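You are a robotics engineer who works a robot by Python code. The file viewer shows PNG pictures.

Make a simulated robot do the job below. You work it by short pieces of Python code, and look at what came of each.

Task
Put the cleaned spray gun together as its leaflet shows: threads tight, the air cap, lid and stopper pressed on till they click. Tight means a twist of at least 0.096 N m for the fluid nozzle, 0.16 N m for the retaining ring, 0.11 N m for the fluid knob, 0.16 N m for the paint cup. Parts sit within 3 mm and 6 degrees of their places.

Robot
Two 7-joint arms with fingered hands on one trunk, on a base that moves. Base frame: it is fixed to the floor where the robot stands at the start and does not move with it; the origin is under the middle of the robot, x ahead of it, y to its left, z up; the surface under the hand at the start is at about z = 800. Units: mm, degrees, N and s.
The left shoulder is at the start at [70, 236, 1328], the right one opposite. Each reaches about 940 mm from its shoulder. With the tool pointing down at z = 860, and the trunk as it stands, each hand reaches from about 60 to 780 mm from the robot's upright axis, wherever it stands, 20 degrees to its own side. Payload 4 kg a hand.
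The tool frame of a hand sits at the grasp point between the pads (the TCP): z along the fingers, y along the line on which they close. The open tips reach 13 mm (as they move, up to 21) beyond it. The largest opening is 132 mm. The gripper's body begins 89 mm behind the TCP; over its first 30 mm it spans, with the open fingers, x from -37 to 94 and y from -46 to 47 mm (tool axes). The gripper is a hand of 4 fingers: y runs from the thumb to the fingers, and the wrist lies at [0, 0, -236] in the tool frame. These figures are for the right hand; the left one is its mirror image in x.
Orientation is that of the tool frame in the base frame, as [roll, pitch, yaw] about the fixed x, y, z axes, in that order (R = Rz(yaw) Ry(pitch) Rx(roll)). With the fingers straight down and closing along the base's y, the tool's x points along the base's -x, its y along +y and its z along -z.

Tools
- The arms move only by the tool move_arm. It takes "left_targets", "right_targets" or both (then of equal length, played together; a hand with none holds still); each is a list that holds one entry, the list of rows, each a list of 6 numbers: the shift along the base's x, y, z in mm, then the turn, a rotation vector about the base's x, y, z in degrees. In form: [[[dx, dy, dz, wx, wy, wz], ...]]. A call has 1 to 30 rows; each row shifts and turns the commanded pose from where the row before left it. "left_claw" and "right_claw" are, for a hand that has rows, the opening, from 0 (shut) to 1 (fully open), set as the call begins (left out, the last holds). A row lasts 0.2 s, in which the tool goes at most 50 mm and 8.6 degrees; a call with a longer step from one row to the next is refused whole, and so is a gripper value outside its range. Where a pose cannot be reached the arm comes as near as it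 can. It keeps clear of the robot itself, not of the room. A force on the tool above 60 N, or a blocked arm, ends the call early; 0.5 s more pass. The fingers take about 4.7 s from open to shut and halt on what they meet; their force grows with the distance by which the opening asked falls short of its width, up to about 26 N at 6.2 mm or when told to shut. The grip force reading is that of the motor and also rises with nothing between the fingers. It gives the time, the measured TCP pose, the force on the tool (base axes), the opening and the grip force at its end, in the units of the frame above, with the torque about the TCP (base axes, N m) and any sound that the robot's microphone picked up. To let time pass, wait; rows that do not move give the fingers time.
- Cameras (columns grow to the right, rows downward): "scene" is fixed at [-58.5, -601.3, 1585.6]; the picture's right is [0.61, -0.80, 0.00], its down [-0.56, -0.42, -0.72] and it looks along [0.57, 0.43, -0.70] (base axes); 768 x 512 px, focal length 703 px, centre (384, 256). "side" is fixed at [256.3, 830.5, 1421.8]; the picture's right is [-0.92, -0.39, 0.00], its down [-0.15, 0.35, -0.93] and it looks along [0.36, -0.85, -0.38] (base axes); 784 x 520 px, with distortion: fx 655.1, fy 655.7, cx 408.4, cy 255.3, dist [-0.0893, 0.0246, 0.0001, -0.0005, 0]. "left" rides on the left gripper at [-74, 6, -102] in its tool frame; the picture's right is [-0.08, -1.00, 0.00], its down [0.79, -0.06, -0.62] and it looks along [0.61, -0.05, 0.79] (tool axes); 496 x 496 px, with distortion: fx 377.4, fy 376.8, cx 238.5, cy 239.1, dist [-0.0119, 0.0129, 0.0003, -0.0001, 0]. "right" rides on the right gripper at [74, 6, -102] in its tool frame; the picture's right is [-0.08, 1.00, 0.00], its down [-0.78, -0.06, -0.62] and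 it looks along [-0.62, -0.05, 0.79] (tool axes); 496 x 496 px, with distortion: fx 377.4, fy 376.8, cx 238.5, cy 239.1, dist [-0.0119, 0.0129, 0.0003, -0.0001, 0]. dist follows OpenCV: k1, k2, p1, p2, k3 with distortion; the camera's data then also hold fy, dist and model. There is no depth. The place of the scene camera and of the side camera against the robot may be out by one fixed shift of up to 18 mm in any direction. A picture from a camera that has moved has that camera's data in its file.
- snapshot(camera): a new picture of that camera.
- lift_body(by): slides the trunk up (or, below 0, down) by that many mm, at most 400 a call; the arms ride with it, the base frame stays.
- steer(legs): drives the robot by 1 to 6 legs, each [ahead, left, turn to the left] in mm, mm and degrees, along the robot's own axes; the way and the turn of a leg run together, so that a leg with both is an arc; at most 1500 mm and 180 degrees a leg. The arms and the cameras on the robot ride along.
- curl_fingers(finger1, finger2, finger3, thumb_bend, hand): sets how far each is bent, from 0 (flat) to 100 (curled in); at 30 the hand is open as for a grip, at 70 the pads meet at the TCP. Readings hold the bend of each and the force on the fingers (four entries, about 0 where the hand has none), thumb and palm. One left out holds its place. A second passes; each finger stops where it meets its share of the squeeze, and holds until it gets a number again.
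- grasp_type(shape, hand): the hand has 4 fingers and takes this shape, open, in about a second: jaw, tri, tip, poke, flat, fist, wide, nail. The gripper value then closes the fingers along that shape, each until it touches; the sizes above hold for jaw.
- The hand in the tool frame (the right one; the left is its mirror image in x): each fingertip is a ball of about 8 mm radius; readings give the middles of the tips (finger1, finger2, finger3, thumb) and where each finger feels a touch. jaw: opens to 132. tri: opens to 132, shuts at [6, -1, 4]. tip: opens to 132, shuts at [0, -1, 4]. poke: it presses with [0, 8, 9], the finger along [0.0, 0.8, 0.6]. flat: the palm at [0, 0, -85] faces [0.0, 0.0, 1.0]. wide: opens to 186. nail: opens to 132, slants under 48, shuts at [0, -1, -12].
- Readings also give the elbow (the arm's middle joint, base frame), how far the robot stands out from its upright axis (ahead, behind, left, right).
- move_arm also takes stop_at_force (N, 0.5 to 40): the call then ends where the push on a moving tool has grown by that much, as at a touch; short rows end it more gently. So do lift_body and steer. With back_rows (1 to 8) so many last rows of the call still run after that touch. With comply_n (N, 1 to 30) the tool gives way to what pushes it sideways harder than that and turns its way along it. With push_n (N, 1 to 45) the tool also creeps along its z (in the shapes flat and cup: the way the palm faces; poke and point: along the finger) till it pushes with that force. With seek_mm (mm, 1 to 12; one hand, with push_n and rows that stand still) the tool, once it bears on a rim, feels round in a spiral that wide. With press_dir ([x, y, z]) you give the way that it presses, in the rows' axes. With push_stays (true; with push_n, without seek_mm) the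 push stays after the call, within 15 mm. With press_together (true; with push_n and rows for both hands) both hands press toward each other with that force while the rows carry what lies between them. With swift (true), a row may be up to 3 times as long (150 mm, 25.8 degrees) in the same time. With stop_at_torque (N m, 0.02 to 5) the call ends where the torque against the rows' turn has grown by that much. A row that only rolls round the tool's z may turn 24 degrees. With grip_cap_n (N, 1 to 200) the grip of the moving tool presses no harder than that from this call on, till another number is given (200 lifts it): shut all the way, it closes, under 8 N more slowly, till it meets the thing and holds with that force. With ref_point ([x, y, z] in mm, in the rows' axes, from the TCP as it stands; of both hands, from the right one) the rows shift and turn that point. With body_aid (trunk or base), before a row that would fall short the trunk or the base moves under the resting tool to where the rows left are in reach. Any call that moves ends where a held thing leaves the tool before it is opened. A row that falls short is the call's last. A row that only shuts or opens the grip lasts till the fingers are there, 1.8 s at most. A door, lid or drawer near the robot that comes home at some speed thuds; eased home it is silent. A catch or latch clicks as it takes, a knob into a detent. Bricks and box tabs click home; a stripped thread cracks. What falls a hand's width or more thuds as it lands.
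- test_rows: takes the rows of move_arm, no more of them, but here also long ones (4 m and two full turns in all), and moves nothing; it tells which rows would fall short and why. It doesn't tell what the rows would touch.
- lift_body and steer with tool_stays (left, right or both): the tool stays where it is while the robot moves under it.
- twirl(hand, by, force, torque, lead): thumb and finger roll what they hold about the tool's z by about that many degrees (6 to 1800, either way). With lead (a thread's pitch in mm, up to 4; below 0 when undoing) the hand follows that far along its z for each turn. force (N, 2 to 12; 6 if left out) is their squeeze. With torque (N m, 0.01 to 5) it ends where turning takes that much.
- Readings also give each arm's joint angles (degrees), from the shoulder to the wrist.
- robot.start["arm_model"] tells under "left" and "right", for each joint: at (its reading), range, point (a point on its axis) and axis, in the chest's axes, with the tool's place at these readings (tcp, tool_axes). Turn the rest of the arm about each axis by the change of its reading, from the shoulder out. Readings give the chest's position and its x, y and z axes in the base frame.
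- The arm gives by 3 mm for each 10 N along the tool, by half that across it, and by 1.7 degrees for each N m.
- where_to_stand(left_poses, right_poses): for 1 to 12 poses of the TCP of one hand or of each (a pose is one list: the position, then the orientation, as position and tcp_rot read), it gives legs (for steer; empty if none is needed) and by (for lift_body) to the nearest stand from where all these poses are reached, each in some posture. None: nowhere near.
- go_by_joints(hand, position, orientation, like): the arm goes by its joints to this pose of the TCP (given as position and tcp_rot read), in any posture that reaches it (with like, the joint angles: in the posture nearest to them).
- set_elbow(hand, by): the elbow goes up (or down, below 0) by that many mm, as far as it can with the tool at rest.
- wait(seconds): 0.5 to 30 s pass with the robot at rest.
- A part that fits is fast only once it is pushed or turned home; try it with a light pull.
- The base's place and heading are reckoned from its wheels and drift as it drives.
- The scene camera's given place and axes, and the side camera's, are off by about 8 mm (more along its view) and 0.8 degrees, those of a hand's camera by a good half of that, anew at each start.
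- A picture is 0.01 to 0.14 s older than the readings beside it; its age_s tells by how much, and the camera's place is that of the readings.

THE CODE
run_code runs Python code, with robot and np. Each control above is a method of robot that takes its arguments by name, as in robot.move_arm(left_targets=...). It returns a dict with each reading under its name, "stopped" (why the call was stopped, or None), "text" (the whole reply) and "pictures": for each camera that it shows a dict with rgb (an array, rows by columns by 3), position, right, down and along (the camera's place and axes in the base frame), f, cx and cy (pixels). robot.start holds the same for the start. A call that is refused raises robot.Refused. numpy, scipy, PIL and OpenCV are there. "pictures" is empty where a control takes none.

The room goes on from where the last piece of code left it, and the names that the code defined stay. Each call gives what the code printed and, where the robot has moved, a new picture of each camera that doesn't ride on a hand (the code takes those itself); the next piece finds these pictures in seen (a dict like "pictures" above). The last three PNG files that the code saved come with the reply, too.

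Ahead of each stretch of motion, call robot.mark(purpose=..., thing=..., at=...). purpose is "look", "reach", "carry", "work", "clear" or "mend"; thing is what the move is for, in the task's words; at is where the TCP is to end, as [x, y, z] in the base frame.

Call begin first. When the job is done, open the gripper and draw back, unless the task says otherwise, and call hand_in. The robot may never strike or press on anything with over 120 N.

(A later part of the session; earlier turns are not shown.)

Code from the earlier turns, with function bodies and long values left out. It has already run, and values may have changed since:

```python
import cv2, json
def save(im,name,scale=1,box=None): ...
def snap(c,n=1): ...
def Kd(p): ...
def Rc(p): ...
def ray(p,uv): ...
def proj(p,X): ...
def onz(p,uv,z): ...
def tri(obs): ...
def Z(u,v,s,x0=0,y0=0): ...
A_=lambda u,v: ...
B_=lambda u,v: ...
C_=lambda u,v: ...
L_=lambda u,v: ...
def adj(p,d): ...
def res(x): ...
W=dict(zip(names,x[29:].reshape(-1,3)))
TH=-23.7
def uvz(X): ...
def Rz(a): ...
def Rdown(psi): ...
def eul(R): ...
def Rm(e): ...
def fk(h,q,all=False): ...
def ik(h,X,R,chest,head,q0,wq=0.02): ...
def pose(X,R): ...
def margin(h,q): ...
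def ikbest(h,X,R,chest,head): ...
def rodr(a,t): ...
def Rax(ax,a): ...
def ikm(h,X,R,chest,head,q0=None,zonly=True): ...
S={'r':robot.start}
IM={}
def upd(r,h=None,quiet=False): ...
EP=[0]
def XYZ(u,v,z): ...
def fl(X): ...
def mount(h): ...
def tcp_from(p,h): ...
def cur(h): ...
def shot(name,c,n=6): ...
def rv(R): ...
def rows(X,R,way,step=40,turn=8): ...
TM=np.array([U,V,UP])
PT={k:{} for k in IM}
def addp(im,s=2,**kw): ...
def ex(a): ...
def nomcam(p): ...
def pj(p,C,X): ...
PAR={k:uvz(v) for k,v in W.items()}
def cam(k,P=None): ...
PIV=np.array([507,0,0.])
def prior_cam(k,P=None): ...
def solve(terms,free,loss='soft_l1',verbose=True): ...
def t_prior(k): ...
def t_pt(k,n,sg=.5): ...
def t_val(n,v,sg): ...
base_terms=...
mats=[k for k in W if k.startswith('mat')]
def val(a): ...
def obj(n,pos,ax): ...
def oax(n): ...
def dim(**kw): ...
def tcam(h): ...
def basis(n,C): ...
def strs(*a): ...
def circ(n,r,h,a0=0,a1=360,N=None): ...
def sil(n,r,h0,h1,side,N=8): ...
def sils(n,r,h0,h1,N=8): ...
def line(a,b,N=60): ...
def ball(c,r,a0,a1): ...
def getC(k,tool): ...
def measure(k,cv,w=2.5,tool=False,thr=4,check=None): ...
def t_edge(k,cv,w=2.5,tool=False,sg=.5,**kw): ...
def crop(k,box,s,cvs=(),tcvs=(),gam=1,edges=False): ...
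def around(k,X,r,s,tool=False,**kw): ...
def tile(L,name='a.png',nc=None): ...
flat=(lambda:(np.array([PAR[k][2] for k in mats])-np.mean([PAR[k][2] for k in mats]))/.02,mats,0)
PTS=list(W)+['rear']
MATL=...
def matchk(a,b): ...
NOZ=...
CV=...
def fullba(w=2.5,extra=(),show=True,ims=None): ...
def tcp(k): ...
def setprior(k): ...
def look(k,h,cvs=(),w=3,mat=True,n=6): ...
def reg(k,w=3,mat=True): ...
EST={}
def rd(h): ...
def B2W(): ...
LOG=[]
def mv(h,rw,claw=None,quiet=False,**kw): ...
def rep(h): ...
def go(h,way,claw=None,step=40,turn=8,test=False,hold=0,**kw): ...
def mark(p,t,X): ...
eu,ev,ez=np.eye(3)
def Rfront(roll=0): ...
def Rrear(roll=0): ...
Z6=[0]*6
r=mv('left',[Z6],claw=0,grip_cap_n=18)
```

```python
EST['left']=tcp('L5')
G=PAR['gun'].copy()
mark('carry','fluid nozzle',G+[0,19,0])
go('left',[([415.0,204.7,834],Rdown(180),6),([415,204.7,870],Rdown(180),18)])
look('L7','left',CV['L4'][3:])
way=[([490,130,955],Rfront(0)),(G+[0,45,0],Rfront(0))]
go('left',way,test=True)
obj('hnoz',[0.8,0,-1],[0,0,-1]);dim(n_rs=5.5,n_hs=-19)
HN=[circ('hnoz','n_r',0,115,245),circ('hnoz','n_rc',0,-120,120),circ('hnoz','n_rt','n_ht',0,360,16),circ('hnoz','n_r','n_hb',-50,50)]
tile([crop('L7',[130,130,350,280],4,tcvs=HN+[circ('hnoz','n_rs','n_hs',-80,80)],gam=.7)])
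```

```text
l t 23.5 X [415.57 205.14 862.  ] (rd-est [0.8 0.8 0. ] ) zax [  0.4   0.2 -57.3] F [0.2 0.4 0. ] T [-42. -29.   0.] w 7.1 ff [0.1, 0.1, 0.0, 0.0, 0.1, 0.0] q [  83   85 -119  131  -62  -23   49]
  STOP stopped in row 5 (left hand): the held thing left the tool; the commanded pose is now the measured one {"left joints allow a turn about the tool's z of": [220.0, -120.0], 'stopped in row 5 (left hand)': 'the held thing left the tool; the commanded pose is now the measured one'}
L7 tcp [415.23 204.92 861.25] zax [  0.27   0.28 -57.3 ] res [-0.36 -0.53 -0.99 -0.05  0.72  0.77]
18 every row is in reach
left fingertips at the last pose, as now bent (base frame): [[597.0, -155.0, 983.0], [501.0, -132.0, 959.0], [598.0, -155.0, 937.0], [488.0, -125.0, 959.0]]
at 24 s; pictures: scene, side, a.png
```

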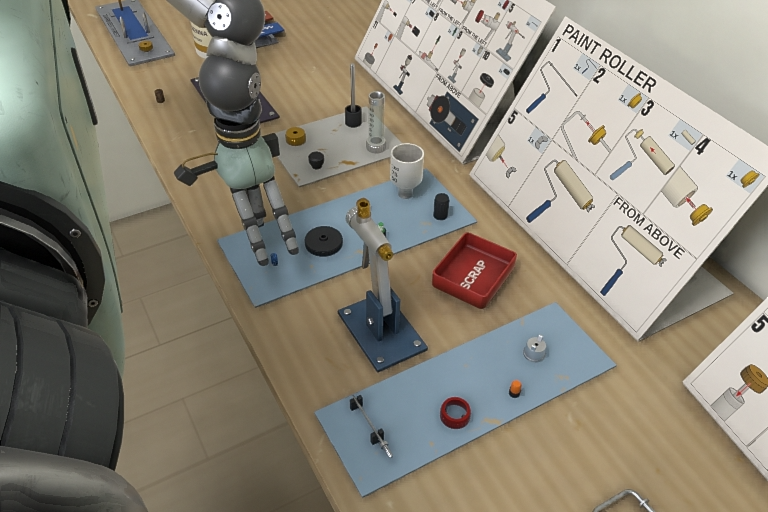

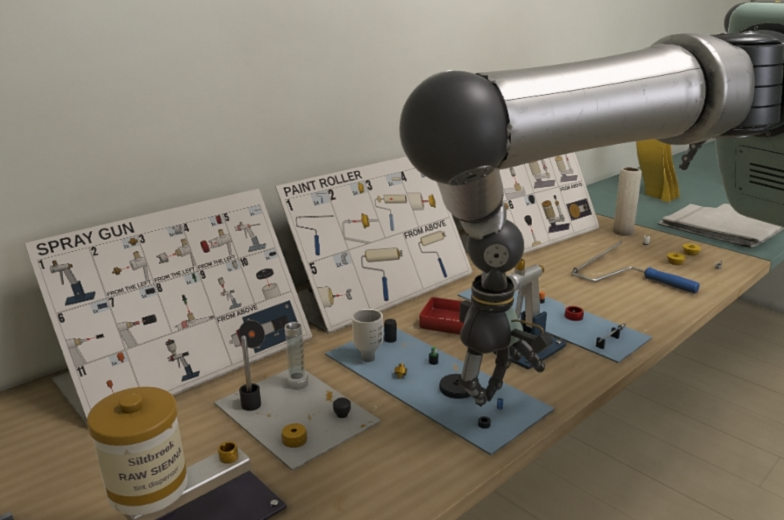

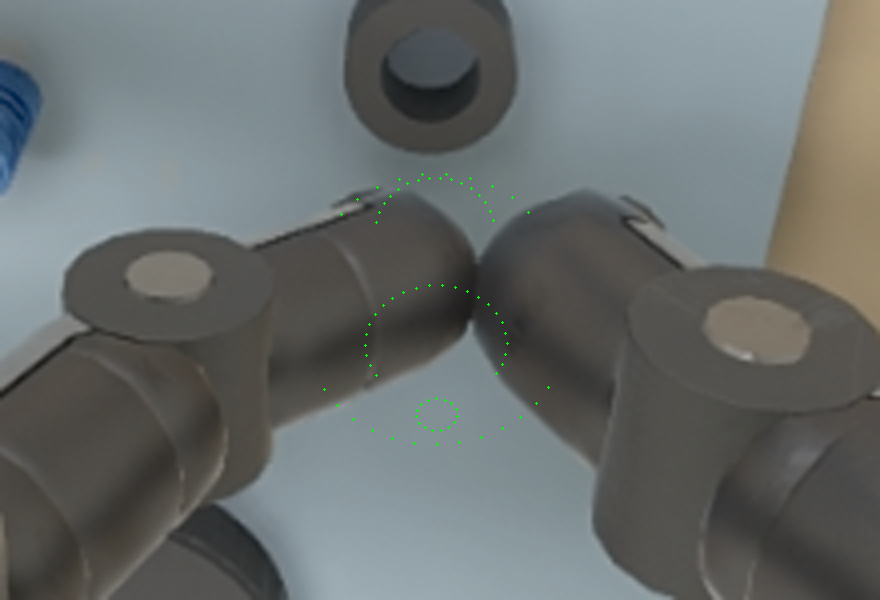

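```python
def fixed(k,c,n=8):
    shot(k,c,n);PAR['c_'+k]=PAR['c_'+c].copy();return k
def ray2(k,uv):
    p=IM[k];K,d=Kd(p);x=cv2.undistortPoints(np.array([[uv]],float),K,d)[0,0];C=cam(k);v=C[1]@[x[0],x[1],1];return C[0],v/np.linalg.norm(v)
def on(k,uv,z,ax=2): o,v=ray2(k,uv);return o+v*(z-o[ax])/v[ax]
def tri2(obs):
    A=np.zeros((3,3));b=np.zeros(3);rs=[ray2(p,uv) for p,uv in obs]
    for o,v in rs: M=np.eye(3)-np.outer(v,v);A+=M;b+=M@o
    X=np.linalg.solve(A,b); return X,[round(float(np.linalg.norm(np.cross(X-o,v))),1) for o,v in rs]
fixed('S1','side');fixed('C1','scene');look('L8','left',CV['L4'][3:])
Xn=on('S1',(400.5,370.5),811);print(Xn)
tile([around('S1',Xn,20,12),around('C1',Xn,20,12),around('L8',Xn,30,8)]);save(IM['L8'],'b.png',2)
```

```text
L8 tcp [415.23 204.91 861.25] zax [  0.27   0.28 -57.3 ] res [-0.38 -0.54 -1.   -0.03  0.69  0.75]
[604.87 201.93 811.  ]
at 24 s; pictures: a.png, b.png
```

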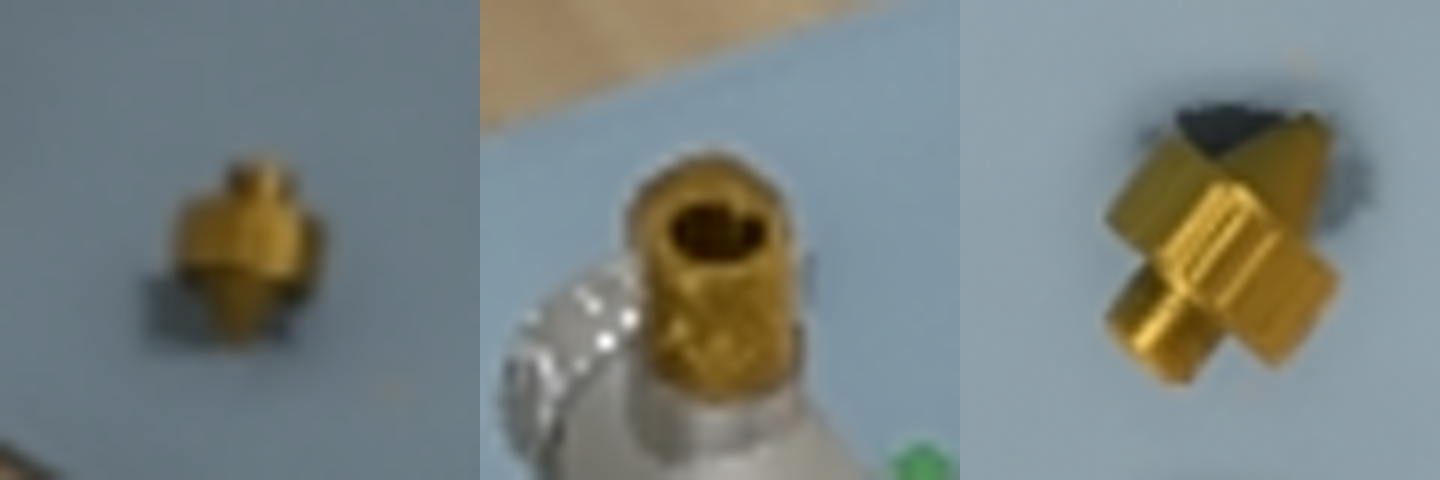

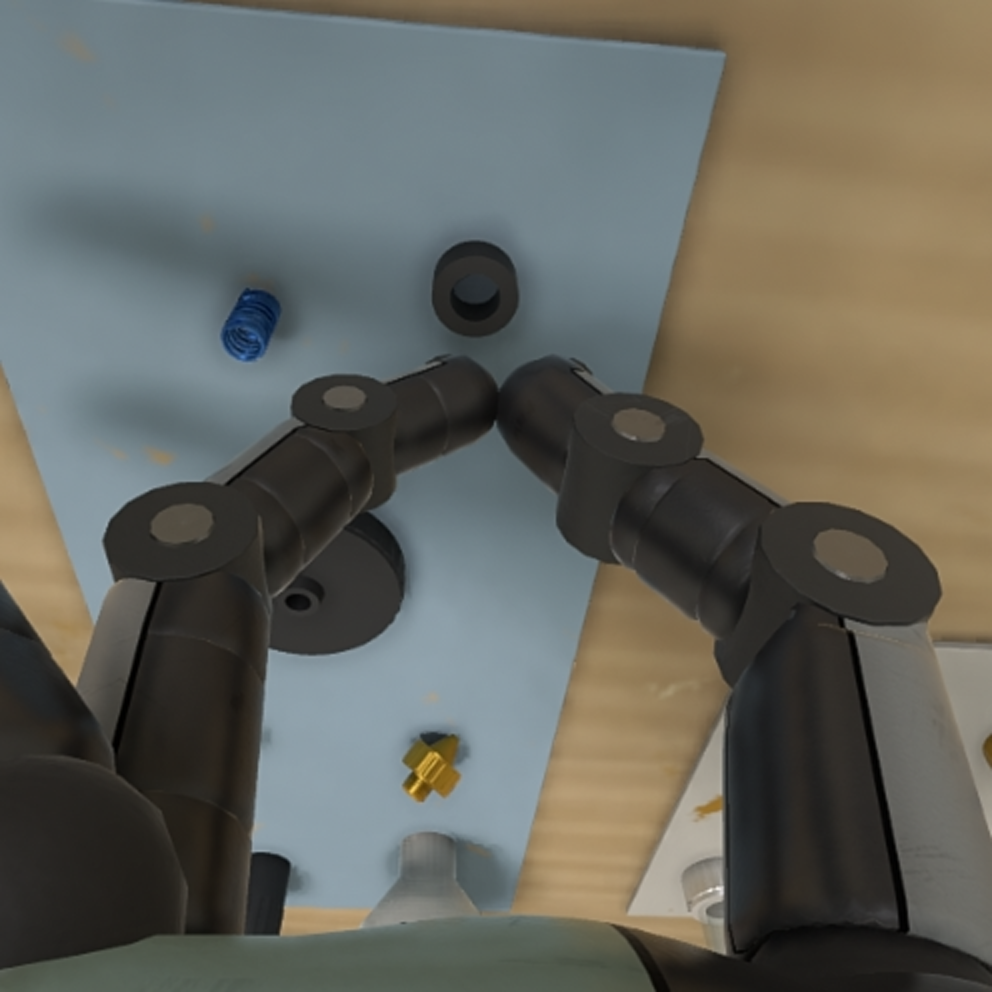

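```python
def px(k,X,r,s,u,v,tool=False):
    x=pj(IM[k],getC(k,tool),X)[0].round();return Z(u,v,s,x[0]-r,x[1]-r)
a,e1=tri2([('L8',px('L8',Xn,30,8,1322-960,122)),('S1',px('S1',Xn,20,12,236,340))])
b,e2=tri2([('L8',px('L8',Xn,30,8,1142-960,355)),('S1',px('S1',Xn,20,12,260,172))])
d=b-a;print(a,b,e1,e2,np.linalg.norm(d),np.degrees(np.arctan2(d[1],d[0])),np.degrees(np.arcsin(d[2]/np.linalg.norm(d))))
obj('nz2',a+d/np.linalg.norm(d)*9.6,-d/np.linalg.norm(d));dim(n_rs=4.9,n_hs=-18,n_hb=-10)
def cone(n,r0,h0,r1,h1,side,N=6,t0=.15,t1=.9):
    def f(C):
        a,d,e,L=basis(n,C);H=(C[0]-PAR[n])@a;m=(val(r1)-val(r0))/(val(h1)-val(h0));c=np.clip((val(r0)+m*(H-val(h0)))/L,-.999,.999)
        hs=val(h0)+(val(h1)-val(h0))*np.linspace(t0,t1,N);return PAR[n]+np.outer(hs,a)+np.outer(val(r0)+m*(hs-val(h0)),c*d+side*np.sqrt(1-c*c)*e)
    return f,[n,n+'_t']+strs(r0,h0,r1,h1)
def nozside(n): return sils(n,'n_r',-1.5,-8.5,6)+sils(n,'n_rs',-12,-16.5,5)+[cone(n,'n_rc',0,'n_rt','n_ht',s) for s in(1,-1)]+[circ(n,'n_r',h,s*42,s*70,5) for h in(0,'n_hb') for s in(1,-1)]+[circ(n,'n_rs','n_hs',-60,60,6)]
def fit(n,obs,w=(2.5,1.5),free=(),extra=(),tool=False,tilt=True):
    for ww in w:
        T=[t_edge(k,cv,ww,tool) for k,cvs in obs for cv in cvs]+list(extra)+[t_val(n,PAR[n].copy(),5),t_val(n+'_t',PAR[n+'_t'].copy(),10)]
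        sd=solve(T,[n]+[n+'_t']*tilt+list(free),verbose=False)
    r=np.concatenate([t[0]() for t in T]);print(n,PAR[n],'+-',sd[n],'ax',oax(n)*57.3,sd.get(n+'_t'),{k:round(val(k),2) for k in free},'rms',np.sqrt(np.mean(r**2)).round(2),len(r))
fit('nz2',[('L8',nozside('nz2')),('S1',nozside('nz2')[:6])],free=['n_rs','n_hs','n_hb'])
def azel(d): return np.degrees(np.arctan2(d[1],d[0])),np.degrees(np.arcsin(d[2]/np.linalg.norm(d)))
print(azel(-oax('nz2')),PAR['nz2']-5*oax('nz2'))
tile([around('S1',Xn,20,12,cvs=nozside('nz2')),around('L8',Xn,30,8,cvs=nozside('nz2'))])
def Rtilt(az,tau,h='left'):
    a=np.array([np.cos(np.radians(az)),np.sin(np.radians(az)),0]);t=np.radians(tau);z=np.sin(t)*a-np.cos(t)*ez;x=(np.cos(t)*a+np.sin(t)*ez)*(-1 if h=='left' else 1);return np.stack([x,np.cross(z,x),z],1)
az=azel(-oax('nz2'))[0];c=PAR['nz2']-5*oax('nz2')
def chest(): return TM@np.array(S['r']['chest position']),S['r']['robot x, y, heading'][2]-TH
for tau in(40,0,-38):
    print(tau,ikm('left',c,Rtilt(az,tau),*chest()))
print(S['r']['left_fingertips'],S['r']['left_bend'])
```

```text
[596.52 212.6  804.07] [608.17 197.16 820.73] [0.6, 0.6] [0.0, 0.0] 25.52774567798544 -52.957945895259925 40.763501087357355
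nz2 [601.16 207.   809.36] +- [0.33 0.12 0.19] ax [-23.17  34.37 -39.56] [1.11 1.2 ] {'n_rs': 4.89, 'n_hs': -17.19, 'n_hb': -10.06} rms 0.49 88
(np.float64(-56.02214833829502), np.float64(43.66339595574333)) [603.18 204.   812.81]
40 (array([ 22.54,  78.55, -63.65,  93.35, -19.77,  13.65, 139.91]), np.float64(0.007256616291232521), array([ 279.99,  422.17, 1242.43]))
0 (array([  79.19,   59.6 , -112.75,   91.44,  -58.24,   -6.18,  163.78]), np.float64(0.004074833726007303), array([ 415.8 ,  351.21, 1277.25]))
-38 (array([  56.61,   24.82, -147.  ,    2.  ,   84.  ,  115.  ,  -63.43]), np.float64(126.76183157750208), array([ 452.32,  188.95, 1127.77]))
[[-23.5, 94.2, -6.5], [0.4, 5.0, 3.2], [22.7, 95.5, -6.1], [-0.1, -11.4, 2.4]] [10.0, 72.0, 9.0, 67.0]
at 24 s; pictures: a.png
```

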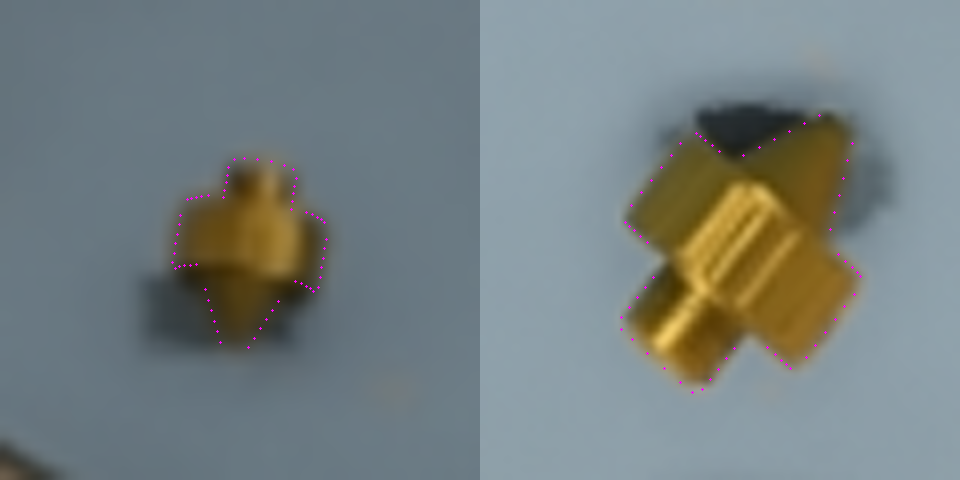

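```python
def tray(k,uv):
    p=IM[k];K,d=Kd(p);x=cv2.undistortPoints(np.array([[uv]],float),K,d)[0,0];C=tcam(p['cam']);v=C[1]@[x[0],x[1],1];return C[0],v/np.linalg.norm(v)
def ton(k,uv,x,ax=0): o,v=tray(k,uv);return o+v*(x-o[ax])/v[ax]
for k,L in(('L8',[(343,397),(181,524),(639,425),(850,556)]),('L4',[(178,398),(18,548),(765,437),(970,590)]),('L0',[(968,453),(992,598)])):
    print(k,[ton(k,Z(*p,2),-10).round() for p in L])
for n,a,b in(('blackcone',(316,156),(342,403)),('yring',(295,132),(294,429)),('syr',(376,95),(293,326)),('rod',(352,64),(244,336)),('rodbase',(353,109),(250,388)),('canbush',(239,73),(228,446))):
    print(n,tri2([('scene',a),('side',b)]))
print('tray',[tri2([('scene',A_(*a)),('side',C_(*b))])[0].round() for a,b in(((893,572),(612,335)),((1028,413),(400,303)),((1225,495),(450,232)),((1098,672),(648,258)))])
print('can',tri2([('scene',(219,45)),('side',(143,490))]),on('side',(132,402),1000),'edge',on('L2',Z(120,310,2),800.5),on('L2',Z(240,830,2),800.5))
```

```text
L8 [array([-10.,  21., -10.]), array([-10.,  36., -39.]), array([-10., -23., -12.]), array([-10., -45., -38.])]
L4 [array([-10.,  44., -13.]), array([-10.,  52., -45.]), array([-10., -42., -13.]), array([-10., -57., -43.])]
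L0 [array([-10., -73., -14.]), array([-10., -60., -44.])]
blackcone (array([584.71, 345.37, 823.65]), [0.3, 0.3])
yring (array([584.55, 434.97, 819.81]), [0.5, 0.5])
syr (array([704.67, 346.64, 911.77]), [0.0, 0.0])
rod (array([704.27, 435.56, 926.95]), [0.5, 0.5])
rodbase (array([704.53, 435.15, 832.79]), [0.4, 0.4])
canbush (array([534.26, 564.42, 887.83]), [0.7, 0.7])
tray [array([614.,   5., 826.]), array([708.,  54., 826.]), array([747., -20., 826.]), array([655., -70., 826.])]
can (array([534.54, 677.88, 887.46]), [2.1, 2.1]) [ 540.04  667.4  1000.  ] edge [337.39 -71.54 800.5 ] [ 338.14 -635.    800.5 ]
at 24 s; pictures: none, as the robot has not moved
```

```python
ZM=801.5
OB={'cup':[(685,205,29,838,890),(685,205,20,825,838),(685,205,11,800,825)],'lid':[(511,161,30,800,813),(511,161,7,800,817)],'strainer':[(596,130,8,800,832)],'knob':[(709,131,12,800,842)],'spring':[(425,156,6,800,822)],'holder':[(415.4,204.8,9.5,800,811)],
'cone':[(585,345,14,800,825)],'yring':[(585,435,18,800,821)],'syr':[(705,347,18,800,913)],'rod':[(704,435,15,800,928)],'can':[(534,680,65,860,1030),(534,590,45,800,890)],
'tray':[(640,-5,28,800,827),(700,25,30,800,827),(722,-12,28,800,827),(665,-42,30,800,827)],'ring':[(520,-202,20,800,817)],'stopper':[(607,-209,8,800,825)],'aircap':[(670,-171,16,800,834)],'needle':[(416,-130,9,800,820),(416,-180,9,800,820),(416,-210,9,800,820)],
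'stand':[(506,-30,28,800,880),(506,-25,20,880,950),(506,0,10,880,950),(506,17,10,950,995)]}
GUN=[np.array([506.3,41,958.3]),np.array([506.3,-49,958.3]),15]
def handpts(h,w,shape='tip'):
    L=[]
    def chain(P,r):
        for i in range(len(P)-1):
            for t in np.linspace(0,1,5): L.append(np.r_[np.array(P[i])*(1-t)+np.array(P[i+1])*t,r[i]*(1-t)+r[i+1]*t])
    for x,act in((23,shape!='tip'),(0,True),(-23,shape=='jaw')):
        if act: chain([(x,w/2+8,5),(x,w/2+21,-11),(x,w/3+38,-41),(x,38,-88)],[8,10,11,12])
        else: chain([(x,93,-4),(x,102,-11),(x,38,-88)],[8,8,12])
    chain([(0,-w/2-10,4),(0,-w/2-20,-12),(0,-w/4-45,-41),(0,-35,-90)],[9,11,13,14])
    for x in(-20,20):
        for y in(-26,26):
            for z in(-105,-120): L.append([x,y,z,22])
    chain([(0,0,-140),(0,0,-190),(0,0,-250)],[40,40,45]);chain([(40,0,-125),(84,6,-113)],[10,25])
    L=np.array(L,float)
    if h=='left': L[:,0]*=-1
    return L
def clear(h,X,R,w,shape='tip',skip=(),n=3):
    L=handpts(h,w,shape);Pw=np.array(X)+L[:,:3]@R.T;r=L[:,3];d={}
    d['table']=np.min(np.hypot(np.maximum(337-Pw[:,0],0),np.maximum(Pw[:,2]-ZM,0))-r)
    nrm=np.array([-262,0,148.])/301;d['leaflet']=np.min((Pw-[812,0,800])@nrm-r)
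    for k,cs in OB.items():
        d[k]=min(np.min(np.hypot(np.maximum(np.hypot(Pw[:,0]-u,Pw[:,1]-v)-rr,0),np.maximum(np.maximum(Pw[:,2]-z1,z0-Pw[:,2]),0))-r) for u,v,rr,z0,z1 in cs)
    d['gun']=np.min(np.hypot(np.maximum(np.hypot(Pw[:,0]-GUN[0][0],Pw[:,2]-GUN[0][2])-GUN[2],0),np.maximum(np.maximum(Pw[:,1]-GUN[0][1],GUN[1][1]-Pw[:,1]),0))-r)
    return sorted([(round(float(v),1),k) for k,v in d.items() if k not in skip])[:n]
def clearpath(h,way,w,shape='tip',skip=()):
    X,R=EST.get(h) or rd(h);best={}
    for a in np.array(rows(X,R,[x[:2] for x in way],8,3)):
        X=X+a[:3];R=ex(a[3:])@R
        for v,k in clear(h,X,R,w,shape,skip,5): best[k]=min(best.get(k,999),v)
    return sorted([(v,k) for k,v in best.items()])[:4]
PC=np.array([0,0,4.0])
print('pick',clear('left',c-Rtilt(az,36)@PC,Rtilt(az,36),32))
for a2 in(60,90,120,150,180,210,240):
    best=[]
    for u in range(440,620,15):
        for v in range(110,245,15):
            p=np.array([u,v,813.5]);m=min([clear('left',p-R@PC,R,32,skip=['table'])[0] for R in(Rtilt(a2+180,0)@Rax(ev,0),Rtilt(a2+180,-38),Rtilt(a2+180,28))])
            best.append((m,u,v))
    best.sort(reverse=True);p=np.array([best[0][1],best[0][2],813.5])
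    print('cam az',a2,best[:2])
    for tau in(-38,28):
        q,e,el=ikm('left',p,Rtilt(a2+180,tau),*chest());print('    ',tau,q.round(),round(e,1))
print(Rtilt(az,36).T@-oax('nz2'))
```

```text
pick [(-3.7, 'table'), (3.8, 'cup'), (23.7, 'lid')]
cam az 60 [((10.1, 'strainer'), 515, 230), ((9.9, 'lid'), 500, 230)]
     -38 [  82.   38. -139.  113.  -79.  -46.  158.] 0.0
     28 [  72.   70. -110.   84.  -57.   25.   82.] 0.0
cam az 90 [((10.0, 'holder'), 470, 230), ((9.8, 'stand'), 530, 230)]
     -38 [  84.   32. -141.  108.  -79.  -22. -177.] 0.0
     28 [  9.  85. -50. 102. -42.  14. 109.] 0.0
cam az 120 [((18.9, 'holder'), 485, 215), ((14.1, 'strainer'), 485, 230)]
     -38 [  86.   31. -138.   92.  -77.    1. -169.] 0.0
     28 [  1.  90. -52. 112. -19.   1. 140.] 0.0
cam az 150 [((11.5, 'lid'), 485, 230), ((11.1, 'tray'), 560, 140)]
     -38 [  84.   36. -137.   79.  -76.   18. -161.] 0.0
     28 [ -2.  93. -58. 119.  -4. -17. 164.] 0.0
cam az 180 [((16.4, 'lid'), 455, 230), ((14.8, 'spring'), 455, 170)]
     -38 [  83.   47. -133.   79.  -72.   28. -145.] 0.0
     28 [  -6.   90.  -60.  127.    5.  -41. -176.] 0.0
cam az 210 [((18.9, 'holder'), 440, 230), ((17.7, 'cup'), 545, 230)]
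     -38 [  78.   61. -125.   82.  -66.   33. -125.] 0.0
     28 [   7.   82.  -67.  130.  -16.  -64. -135.] 0.0
cam az 240 [((19.4, 'holder'), 440, 230), ((15.9, 'lid'), 455, 230)]
     -38 [  62.   76. -105.   88.  -56.   32. -103.] 0.0
     28 [  78.   54. -133.  124.  -74.  -52.  -32.] 0.0
[-0.99  0.   -0.13]
at 24 s; pictures: none, as the robot has not moved
```

```python
def pickpose(n,tau,beta):
    s=-oax(n);az=azel(s)[0];R=Rax(s,beta)@Rtilt(az,tau);c=PAR[n]+5*s
    return c-R@PC,R
for b in(0,5):
    X,R=pickpose('nz2',37,b);print(b,azel(R[:,1]),clear('left',X,R,32))
way=[(np.array([470,215,885]),Rdown(215)),(X-R[:,2]*45,R)]
print(clearpath('left',way,32));go('left',way+[(X,R)],test=True)
for a2 in(-130,-150,-180):
    best=[]
    for u in range(440,620,15):
        for v in range(200,330,15):
            p=np.array([u,v,813.5]);m=min([clear('left',p-R_@PC,R_,32,skip=['table'])[0] for R_ in(Rtilt(a2,0),Rtilt(a2,-41),Rtilt(a2,28))])
            best.append((m,u,v))
    best.sort(reverse=True);p=np.array([best[0][1],best[0][2],813.5])
    print('stem az',a2,best[:2],[b for b in best if b[2]<235][:2])
    for tau in(-41,26,52):
        q,e,el=ikm('left',p,Rtilt(a2,tau),*chest());print('    ',tau,q.round(),round(e,1))
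```

```text
0 (np.float64(33.97785166170499), np.float64(0.0)) [(-4.1, 'table'), (3.9, 'cup'), (23.5, 'lid')]
5 (np.float64(37.434543507577956), np.float64(3.6148503998292223)) [(0.7, 'table'), (6.9, 'cup'), (19.7, 'lid')]
[(6.2, 'cup'), (33.3, 'spring'), (36.5, 'table'), (39.1, 'lid')]
20 every row is in reach
left fingertips at the last pose, as now bent (base frame): [[734.0, -40.0, 846.0], [639.0, -55.0, 813.0], [728.0, -4.0, 819.0], [625.0, -58.0, 812.0]]
stem az -130 [((35.3, 'lid'), 440, 320), ((26.1, 'holder'), 455, 320)] [((8.4, 'strainer'), 515, 230), ((2.9, 'lid'), 500, 230)]
     -41 [ 12.  82. -83. 124.  18. -76.  35.] 0.0
     26 [  70.   80. -111.   86.  -61.   23.   62.] 0.0
     52 [  68.   50. -145.   42.  -67.   80.   38.] 0.1
stem az -150 [((25.8, 'lid'), 455, 320), ((24.7, 'holder'), 515, 320)] [((3.2, 'strainer'), 560, 200), ((0.8, 'spring'), 530, 230)]
     -41 [ -9.  85. -69. 122.  40. -56.   4.] 0.0
     26 [  80.   72. -122.   82.  -66.   22.   47.] 0.0
     52 [  69.   41. -147.   38.  -81.   71.   17.] 14.4
stem az -180 [((23.5, 'lid'), 515, 320), ((21.4, 'lid'), 500, 320)] [((8.8, 'spring'), 455, 215), ((5.3, 'spring'), 440, 215)]
     -41 [ -8.  91. -65. 113.  25. -26.  -2.] 0.0
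     26 [  50.   37. -147.    2.   84.  111.  144.] 47.4
     52 [  49.   35. -147.    2.   71.  115.  136.] 35.3
at 24 s; pictures: scene, side
```

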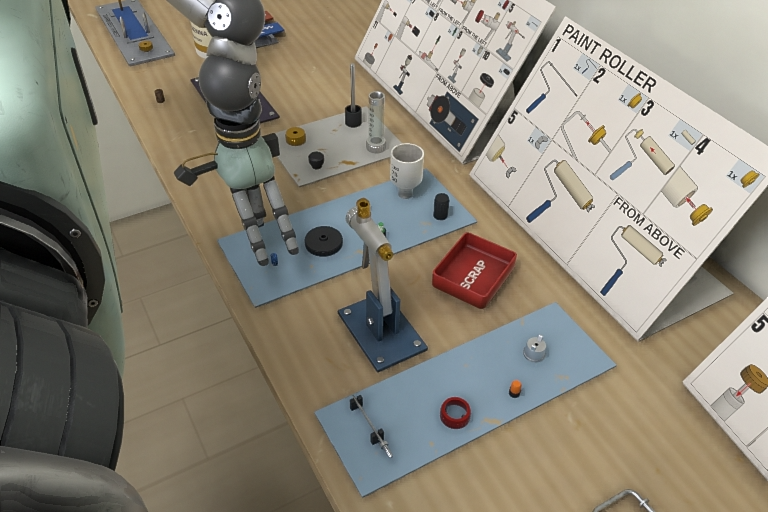

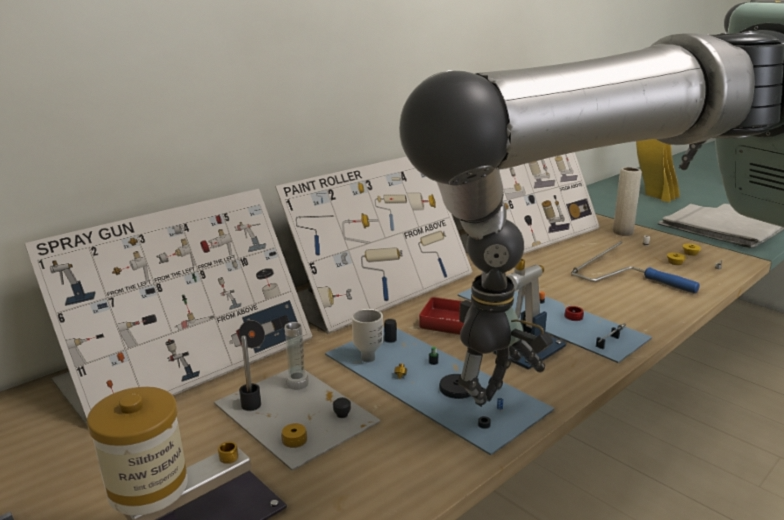

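```python
mark('mend','fluid nozzle',X)
way=[(np.array([470,220,885]),Rdown(215)),(X-R[:,2]*40-R[:,1]*6,R)]
print(clearpath('left',way,32))
go('left',way,claw=0.28)
look('L9','left',[])
fit('nz2',[('L9',nozside('nz2')),('L8',nozside('nz2')),('S1',nozside('nz2')[:6])],w=(4,2,1.5),free=['n_rs','n_hs','n_hb'])
print(azel(-oax('nz2')),PAR['nz2']-5*oax('nz2'))
tile([crop('L9',[0,0,496,496],2,cvs=MATL+nozside('nz2')+[circ('gun','g_ri',0),circ('lido','l_rh',0)])]);tile([around('L9',PAR['nz2'],50,6,cvs=nozside('nz2'))],'b.png')
```

```text
[(5.1, 'cup'), (32.1, 'table'), (33.4, 'lid'), (33.5, 'spring')]
l t 28.0 X [580.97 221.64 847.84] (rd-est [0.4 1.5 0.4] ) zax [ 23.1 -25.5 -45.8] F [0.4 0.2 0.3] T [-41.  -7. -30.] w 34.5 ff [0.1, 0.1, 0.0, 0.0, 0.0, 0.0] q [  68   88 -114  106  -13    6  146]
    {"left joints allow a turn about the tool's z of": [310.0, -20.0]}
L9 tcp [580.97 221.64 847.84] zax [ 23.18 -25.54 -45.76] res [ 0.  0.  0. -0. -0. -0.]
nz2 [600.88 206.93 809.51] +- [0.1  0.09 0.12] ax [-23.13  34.6  -39.39] [0.43 0.62] {'n_rs': 4.64, 'n_hs': -17.37, 'n_hb': -9.98} rms 1.14 121
(np.float64(-56.238464135127266), np.float64(43.42349729730341)) [602.89 203.91 812.95]
at 28 s; pictures: scene, side, a.png, b.png
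```

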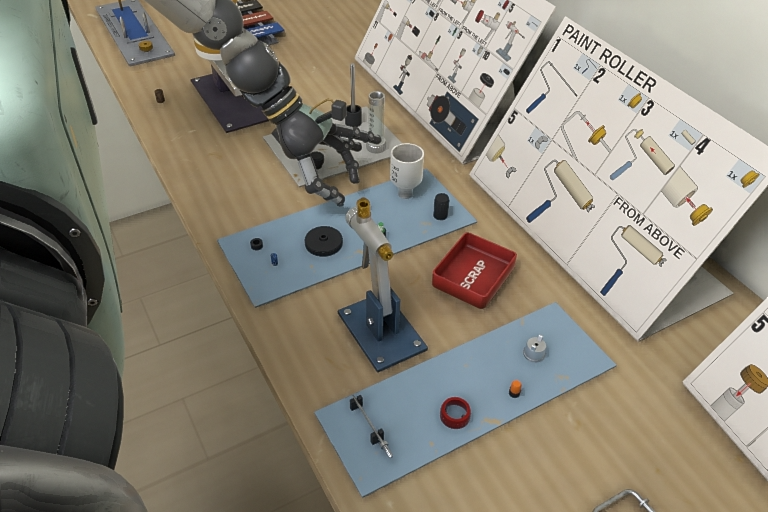

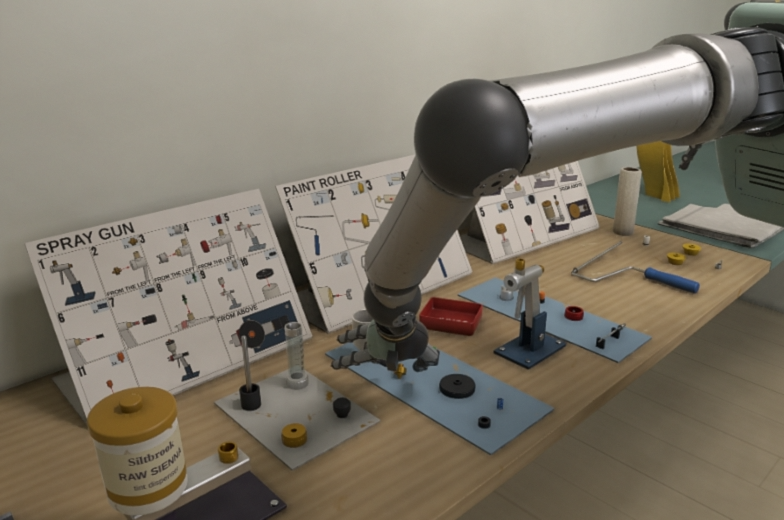

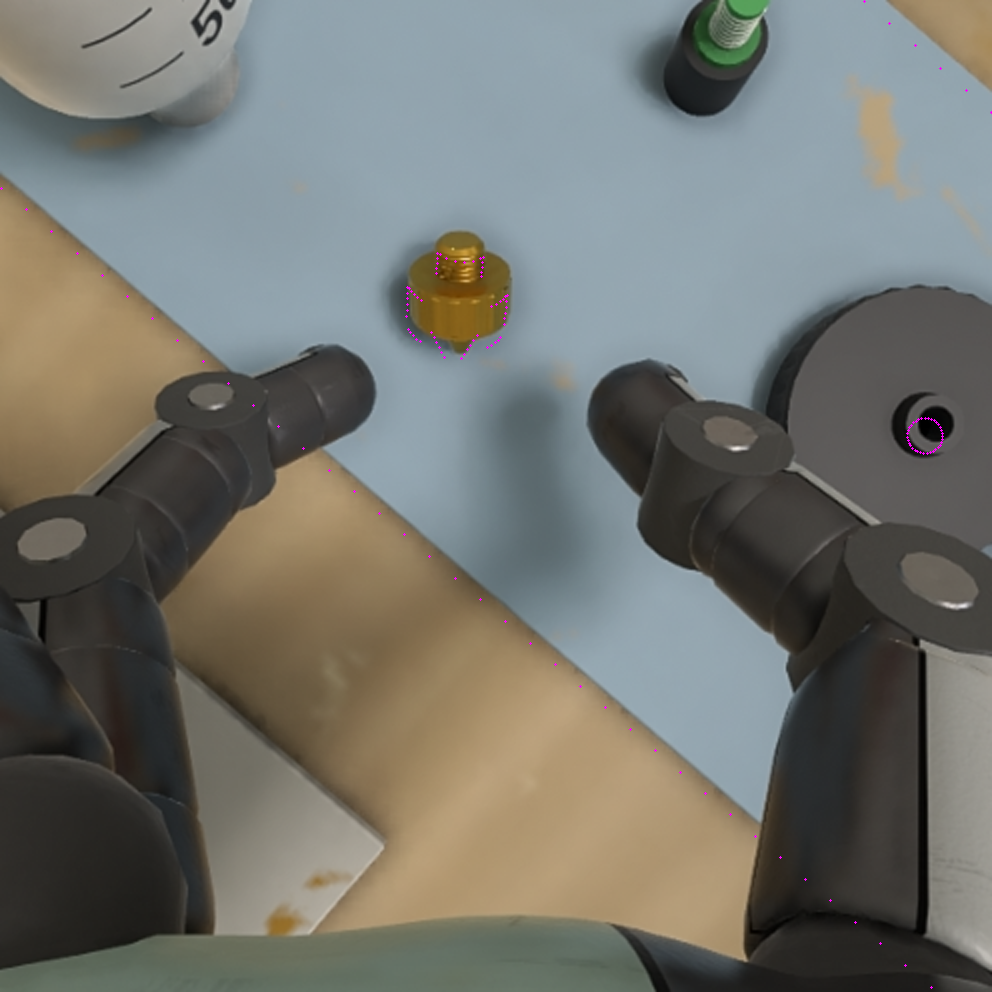

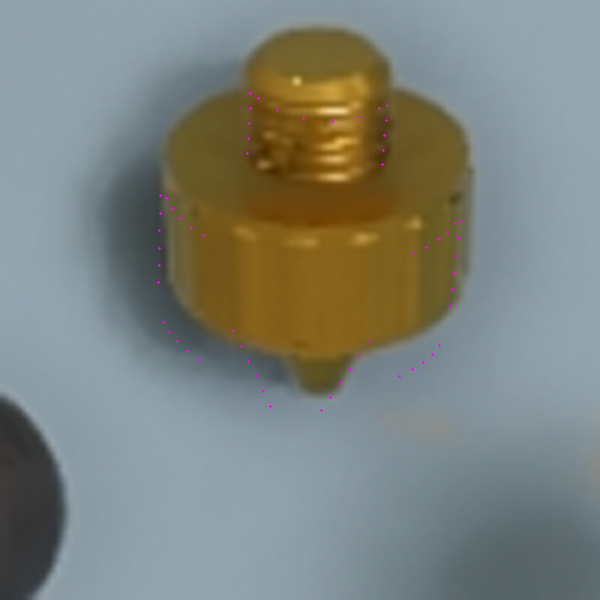

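```python
LID=[circ('lido','l_r','l_h',100,260),circ('lido','l_rh',0)]
def reg(k,w=8,mat=True):
    pts=[t_pt(k,n,.7) for n in PT.get(k,{})]
    if pts: solve([t_prior(k)]+pts,['c_'+k],verbose=False);w=min(w,3)
    for ww,use in ((w,False),(max(3,w*.6),True),(2.5,True),(1.5,True)):
        solve([t_prior(k)]+pts+[t_edge(k,cv,ww,check=matchk,sg=1.) for cv in (MATL if mat else [])]+[t_edge(k,cv,ww,sg=.7) for cv in CV[k] if use],['c_'+k],verbose=False)
    X,R=tcp(k);EST[IM[k]['cam']]=(X,R);print(k,'tcp',X,'zax',R[:,2]*57.3,'res',t_prior(k)[0]())
addp('L9',lid=(935,425),strainer=(747,2));CV['L9']=LID[1:];reg('L9')
def nozback(n): return sils(n,'n_r',-1.5,-8.5,6)+sils(n,'n_rs',-13,-16,4)+[circ(n,'n_r',0,-70,70),circ(n,'n_r','n_hb',100,150),circ(n,'n_r','n_hb',210,260),circ(n,'n_rt','n_ht',-60,60,5)]
dim(n_rs=4.9);CV['L9']=LID[1:]+nozback('nz2');CV['L8']=nozside('nz2')+LID[1:]+[circ('lido','l_r','l_h',130,200)];PT.pop('L7')
CV['L5']=NOZ[:3]
fit('nz2',[('L9',nozback('nz2')),('L8',nozside('nz2')),('S1',nozside('nz2')[:6])],w=(3,2,1.5),free=['n_rs','n_hs','n_hb'])
fullba(1.5)
PAR['c_S1']=PAR['c_side'].copy()
fit('nz2',[('L9',nozback('nz2')),('L8',nozside('nz2')),('S1',nozside('nz2')[:6])],w=(2,1.5),free=['n_rs','n_hs','n_hb'])
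print(azel(-oax('nz2')),PAR['nz2']-5*oax('nz2'));EST['left']=tcp('L9');print(EST['left'][0],way[-1][0])
tile([around('L9',PAR['nz2'],50,6,cvs=nozback('nz2'))],'b.png')
```

```text
L9 tcp [580.94 224.43 847.62] zax [ 23.17 -25.46 -45.8 ] res [-0.24  3.5  -0.31  1.34 -0.57 -1.11]
nz2 [601.61 207.24 808.68] +- [0.07 0.06 0.12] ax [-25.91  33.72 -38.4 ] [0.42 0.46] {'n_rs': 4.75, 'n_hs': -16.74, 'n_hb': -10.17} rms 0.87 135
it 5 rms 0.26 2833
ep0 [ 0.33  0.86 -0.03] [0.76 0.71 0.1 ]
ep2 [0. 0. 0.] [5.99 5.99 0.7 ]
ep3 [0. 0. 0.] [5.99 5.99 0.7 ]
ep4 [0. 0. 0.] [5.99 5.99 0.7 ]
g_ri [6.09] [0.06]
g_ro [14.52] [0.09]
gun [506.01  40.51 959.2 ] [0.39 0.43 0.93]
gun_t [ 0.03 -0.02] [0.46 0.34]
he_left [ 3.87  1.13 -3.66  0.34  0.05 -0.05] [0.41 0.4  0.82 0.06 0.06 0.09]
he_right [-0.26  0.41 -2.05 -0.16 -0.37 -0.15] [0.89 0.87 1.08 0.09 0.09 0.11]
i_ri [5.23] [0.05]
i_ro [7.5] [0.1]
inl [506.07  16.66 995.45] [0.4  0.43 0.89]
l_h [-4.49] [0.35]
l_r [29.3] [0.23]
l_rh [3.65] [0.04]
lido [510.84 160.66 818.08] [0.42 0.37 0.92]
mat1a [365.46 248.74 802.59] [0.48 0.45 0.92]
n_hb [-10.22] [0.16]
n_hs [-16.73] [0.25]
n_ht [9.39] [0.17]
n_r [10.57] [0.05]
n_rc [5.89] [0.04]
n_rs [4.8] [0.1]
n_rt [1.55] [0.05]
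noz [415.63 204.24 822.52] [0.44 0.38 0.95]
nz2 [601.65 206.48 809.68] [0.52 0.44 0.96]
L0 [ 0.54 -0.19 -0.24 -0.07  0.36  0.48]
R0 [-0.33 -0.12  0.07 -0.28  0.38 -0.03]
R1 [-0.21  0.33  0.22  0.27  0.54  0.23]
L1 [-0.04 -0.53  0.23 -0.68  0.17  0.06]
R2 [-0.01 -0.02 -0.13  0.31 -0.06 -0.05]
L2 [ 0.04  0.02 -0.74 -0.11  0.25 -0.33]
L3 [ 0.13 -0.25  0.06  0.22  0.08 -0.09]
L4 [0.28 0.79 0.91 0.38 0.01 0.37]
scene [ 0.4  -0.38 -1.05 -1.66 -0.93 -0.22]
side [ 0.17 -0.46 -0.28 -0.15  0.21 -0.55]
L5 [ 0.31 -0.78 -0.33 -0.29 -0.25  0.12]
L8 [-0.62 -0.35 -0.44 -0.37  0.72  0.88]
L9 [-0.13  1.15  0.46  0.69 -0.41 -1.22]
nz2 [601.6  206.46 809.69] +- [0.07 0.06 0.12] ax [-26.3   33.68 -38.17] [0.37 0.43] {'n_rs': 4.8, 'n_hs': -16.72, 'n_hb': -10.2} rms 0.91 139
(np.float64(-52.021180730438054), np.float64(41.77472249996148)) [603.9  203.52 813.02]
[580.97 222.61 848.16] [580.53 220.09 847.45]
at 28 s; pictures: b.png
```

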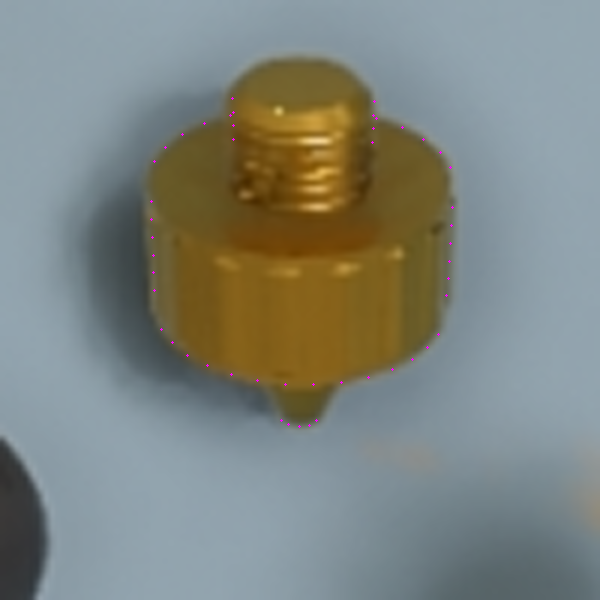

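```python
CV['L9']=LID[1:]+[circ('lido','l_r','l_h',-120,-85,5)][:0];CV['L8']=LID[1:]+[circ('lido','l_r','l_h',130,200)]
fullba(1.5,show=False);ZM=PAR['mat1a'][2];print(PAR['he_left'],ZM,PAR['gun'],t_prior('L9')[0]())
fixed('S2','side');PAR['c_S1']=PAR['c_side'].copy()
def rest(n,cs):
    def f():
        a=oax(n);return np.array([PAR[n][2]+a[2]*val(h)-val(r)*np.sqrt(1-a[2]**2)-ZM for r,h in cs])/.15
    return (f,[n,n+'_t'],0)
fit('nz2',[('L9',nozback('nz2'))],w=(3,2,1.5),free=['n_rs','n_hb'],extra=[rest('nz2',[('n_r',0),('n_rt','n_ht')])])
print(azel(-oax('nz2')),PAR['nz2']-5*oax('nz2'));EST['left']=tcp('L9');print(EST['left'][0],way[-1][0])
tile([around('L9',PAR['nz2'],45,6,cvs=nozback('nz2')+[circ('nz2',4.3,-18)]),around('S1',Xn,20,12),around('S2',Xn,20,12,cvs=nozside('nz2'))],'b.png')
```

```text
it 2 rms 0.26 2730
[ 3.88  1.26 -3.7   0.36  0.05 -0.07] 802.6758010731627 [505.96  40.51 959.31] [-0.15  1.21  0.45  0.44 -0.17 -0.92]
nz2 [601.46 206.53 810.31] +- [0.08 0.07 0.11] ax [-26.4   32.29 -39.3 ] [0.45 0.51] {'n_rs': 4.86, 'n_hb': -10.14} rms 0.85 56
(np.float64(-50.73071240164521), np.float64(43.29690372727123)) [603.77 203.72 813.74]
[580.9  222.6  848.15] [580.53 220.09 847.45]
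at 28 s; pictures: b.png
```

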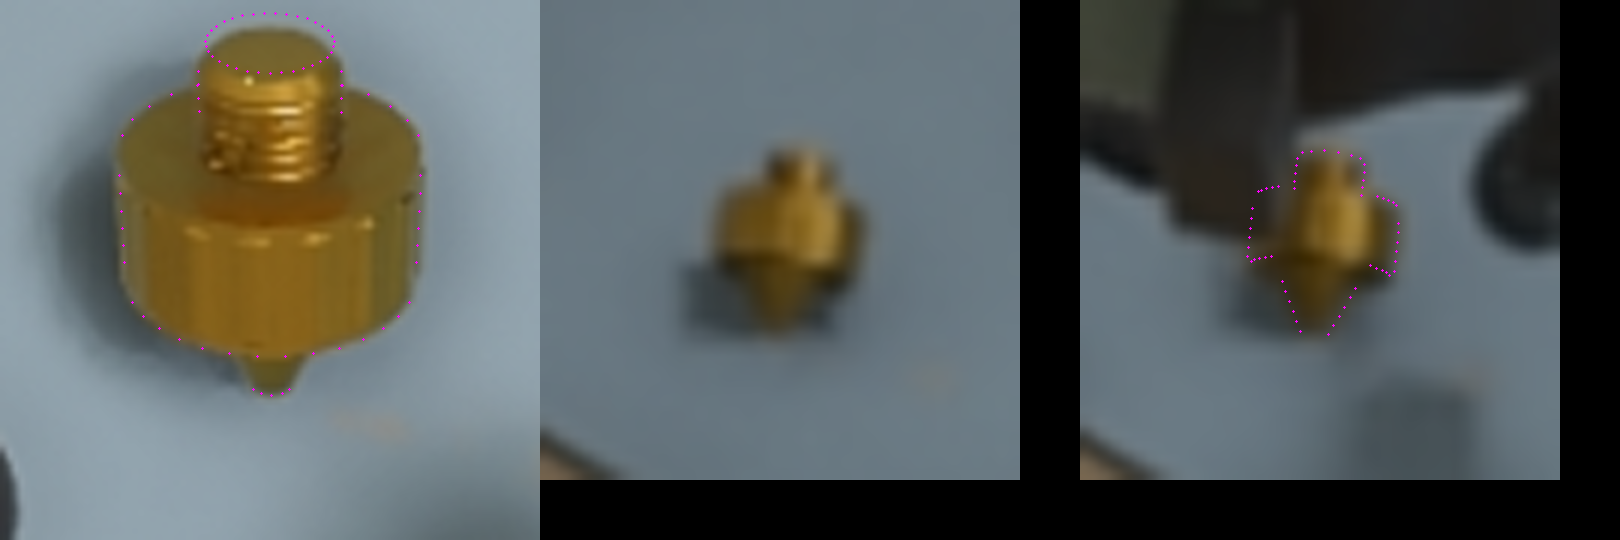

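```python
fit('nz2',[('L9',nozback('nz2')),('L8',nozside('nz2')),('S1',nozside('nz2')[:6])],w=(1.5,),extra=[rest('nz2',[('n_r',0),('n_rt','n_ht')])])
print(azel(-oax('nz2')),PAR['nz2']-5*oax('nz2'))
X,R=pickpose('nz2',36,5.5);print(clear('left',X,R,34))
go('left',[(X-R[:,2]*14,R,14),(X,R,5)],claw=0.24,hold=2)
look('L10','left',nozback('nz2')+LID[1:])
def intool(k,Xw): X,R=tcp(k);return R.T@(Xw-X)
print('centre in tool',intool('L10',PAR['nz2']-5*oax('nz2')),tcp('L10')[1].T@oax('nz2'),IM['L10']['tips'])
def tipc(k): return [ball(IM[k]['tips'][1],8,0,360),ball(IM[k]['tips'][3],9,0,360)]
tile([crop('L10',[120,120,360,280],4,cvs=CV['L10'],tcvs=tipc('L10'),gam=.7)])
```

```text
nz2 [601.43 206.41 810.13] +- [0.07 0.05 0.07] ax [-26.06  33.56 -38.44] [0.4 0.4] {} rms 1.08 138
(np.float64(-52.17396166915905), np.float64(42.13950224830689)) [603.71 203.48 813.48]
[(-0.1, 'table'), (11.8, 'cup'), (19.0, 'lid')]
l t 29.8 X [599.12 203.85 820.54] (rd-est [0. 0. 0.] ) zax [ 24.6 -23.5 -46.1] F [-5.   4.5 11.4] T [-177.  304. -160.] w 31.3 ff [0.0, 0.1, 0.1, 0.0, 11.1, 0.0] q [  66   82 -114  103   -8    1  151]
    {'left_mean force': [-3.55, 5.3, 11.13], 'left_touch': [None, None, None, [5.5, -27.0, 13.9]], 'right_mean force': [-0.37, -0.06, -0.08], "left joints allow a turn about the tool's z of": [320.0, -20.0]}
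L10 tcp [598.51 204.31 820.29] zax [ 24.56 -23.27 -46.25] res [-0.82  0.32 -0.35  0.91  0.14  0.24]
centre in tool [0.84 2.89 8.05] [0.99 0.   0.11] [[-23.5 103.5 -12.8]
 [  0.4  24.3   5.2]
 [ 23.2 103.1 -13.1]
 [  0.5 -24.3   3.3]]
at 30 s; pictures: scene, side, a.png
```

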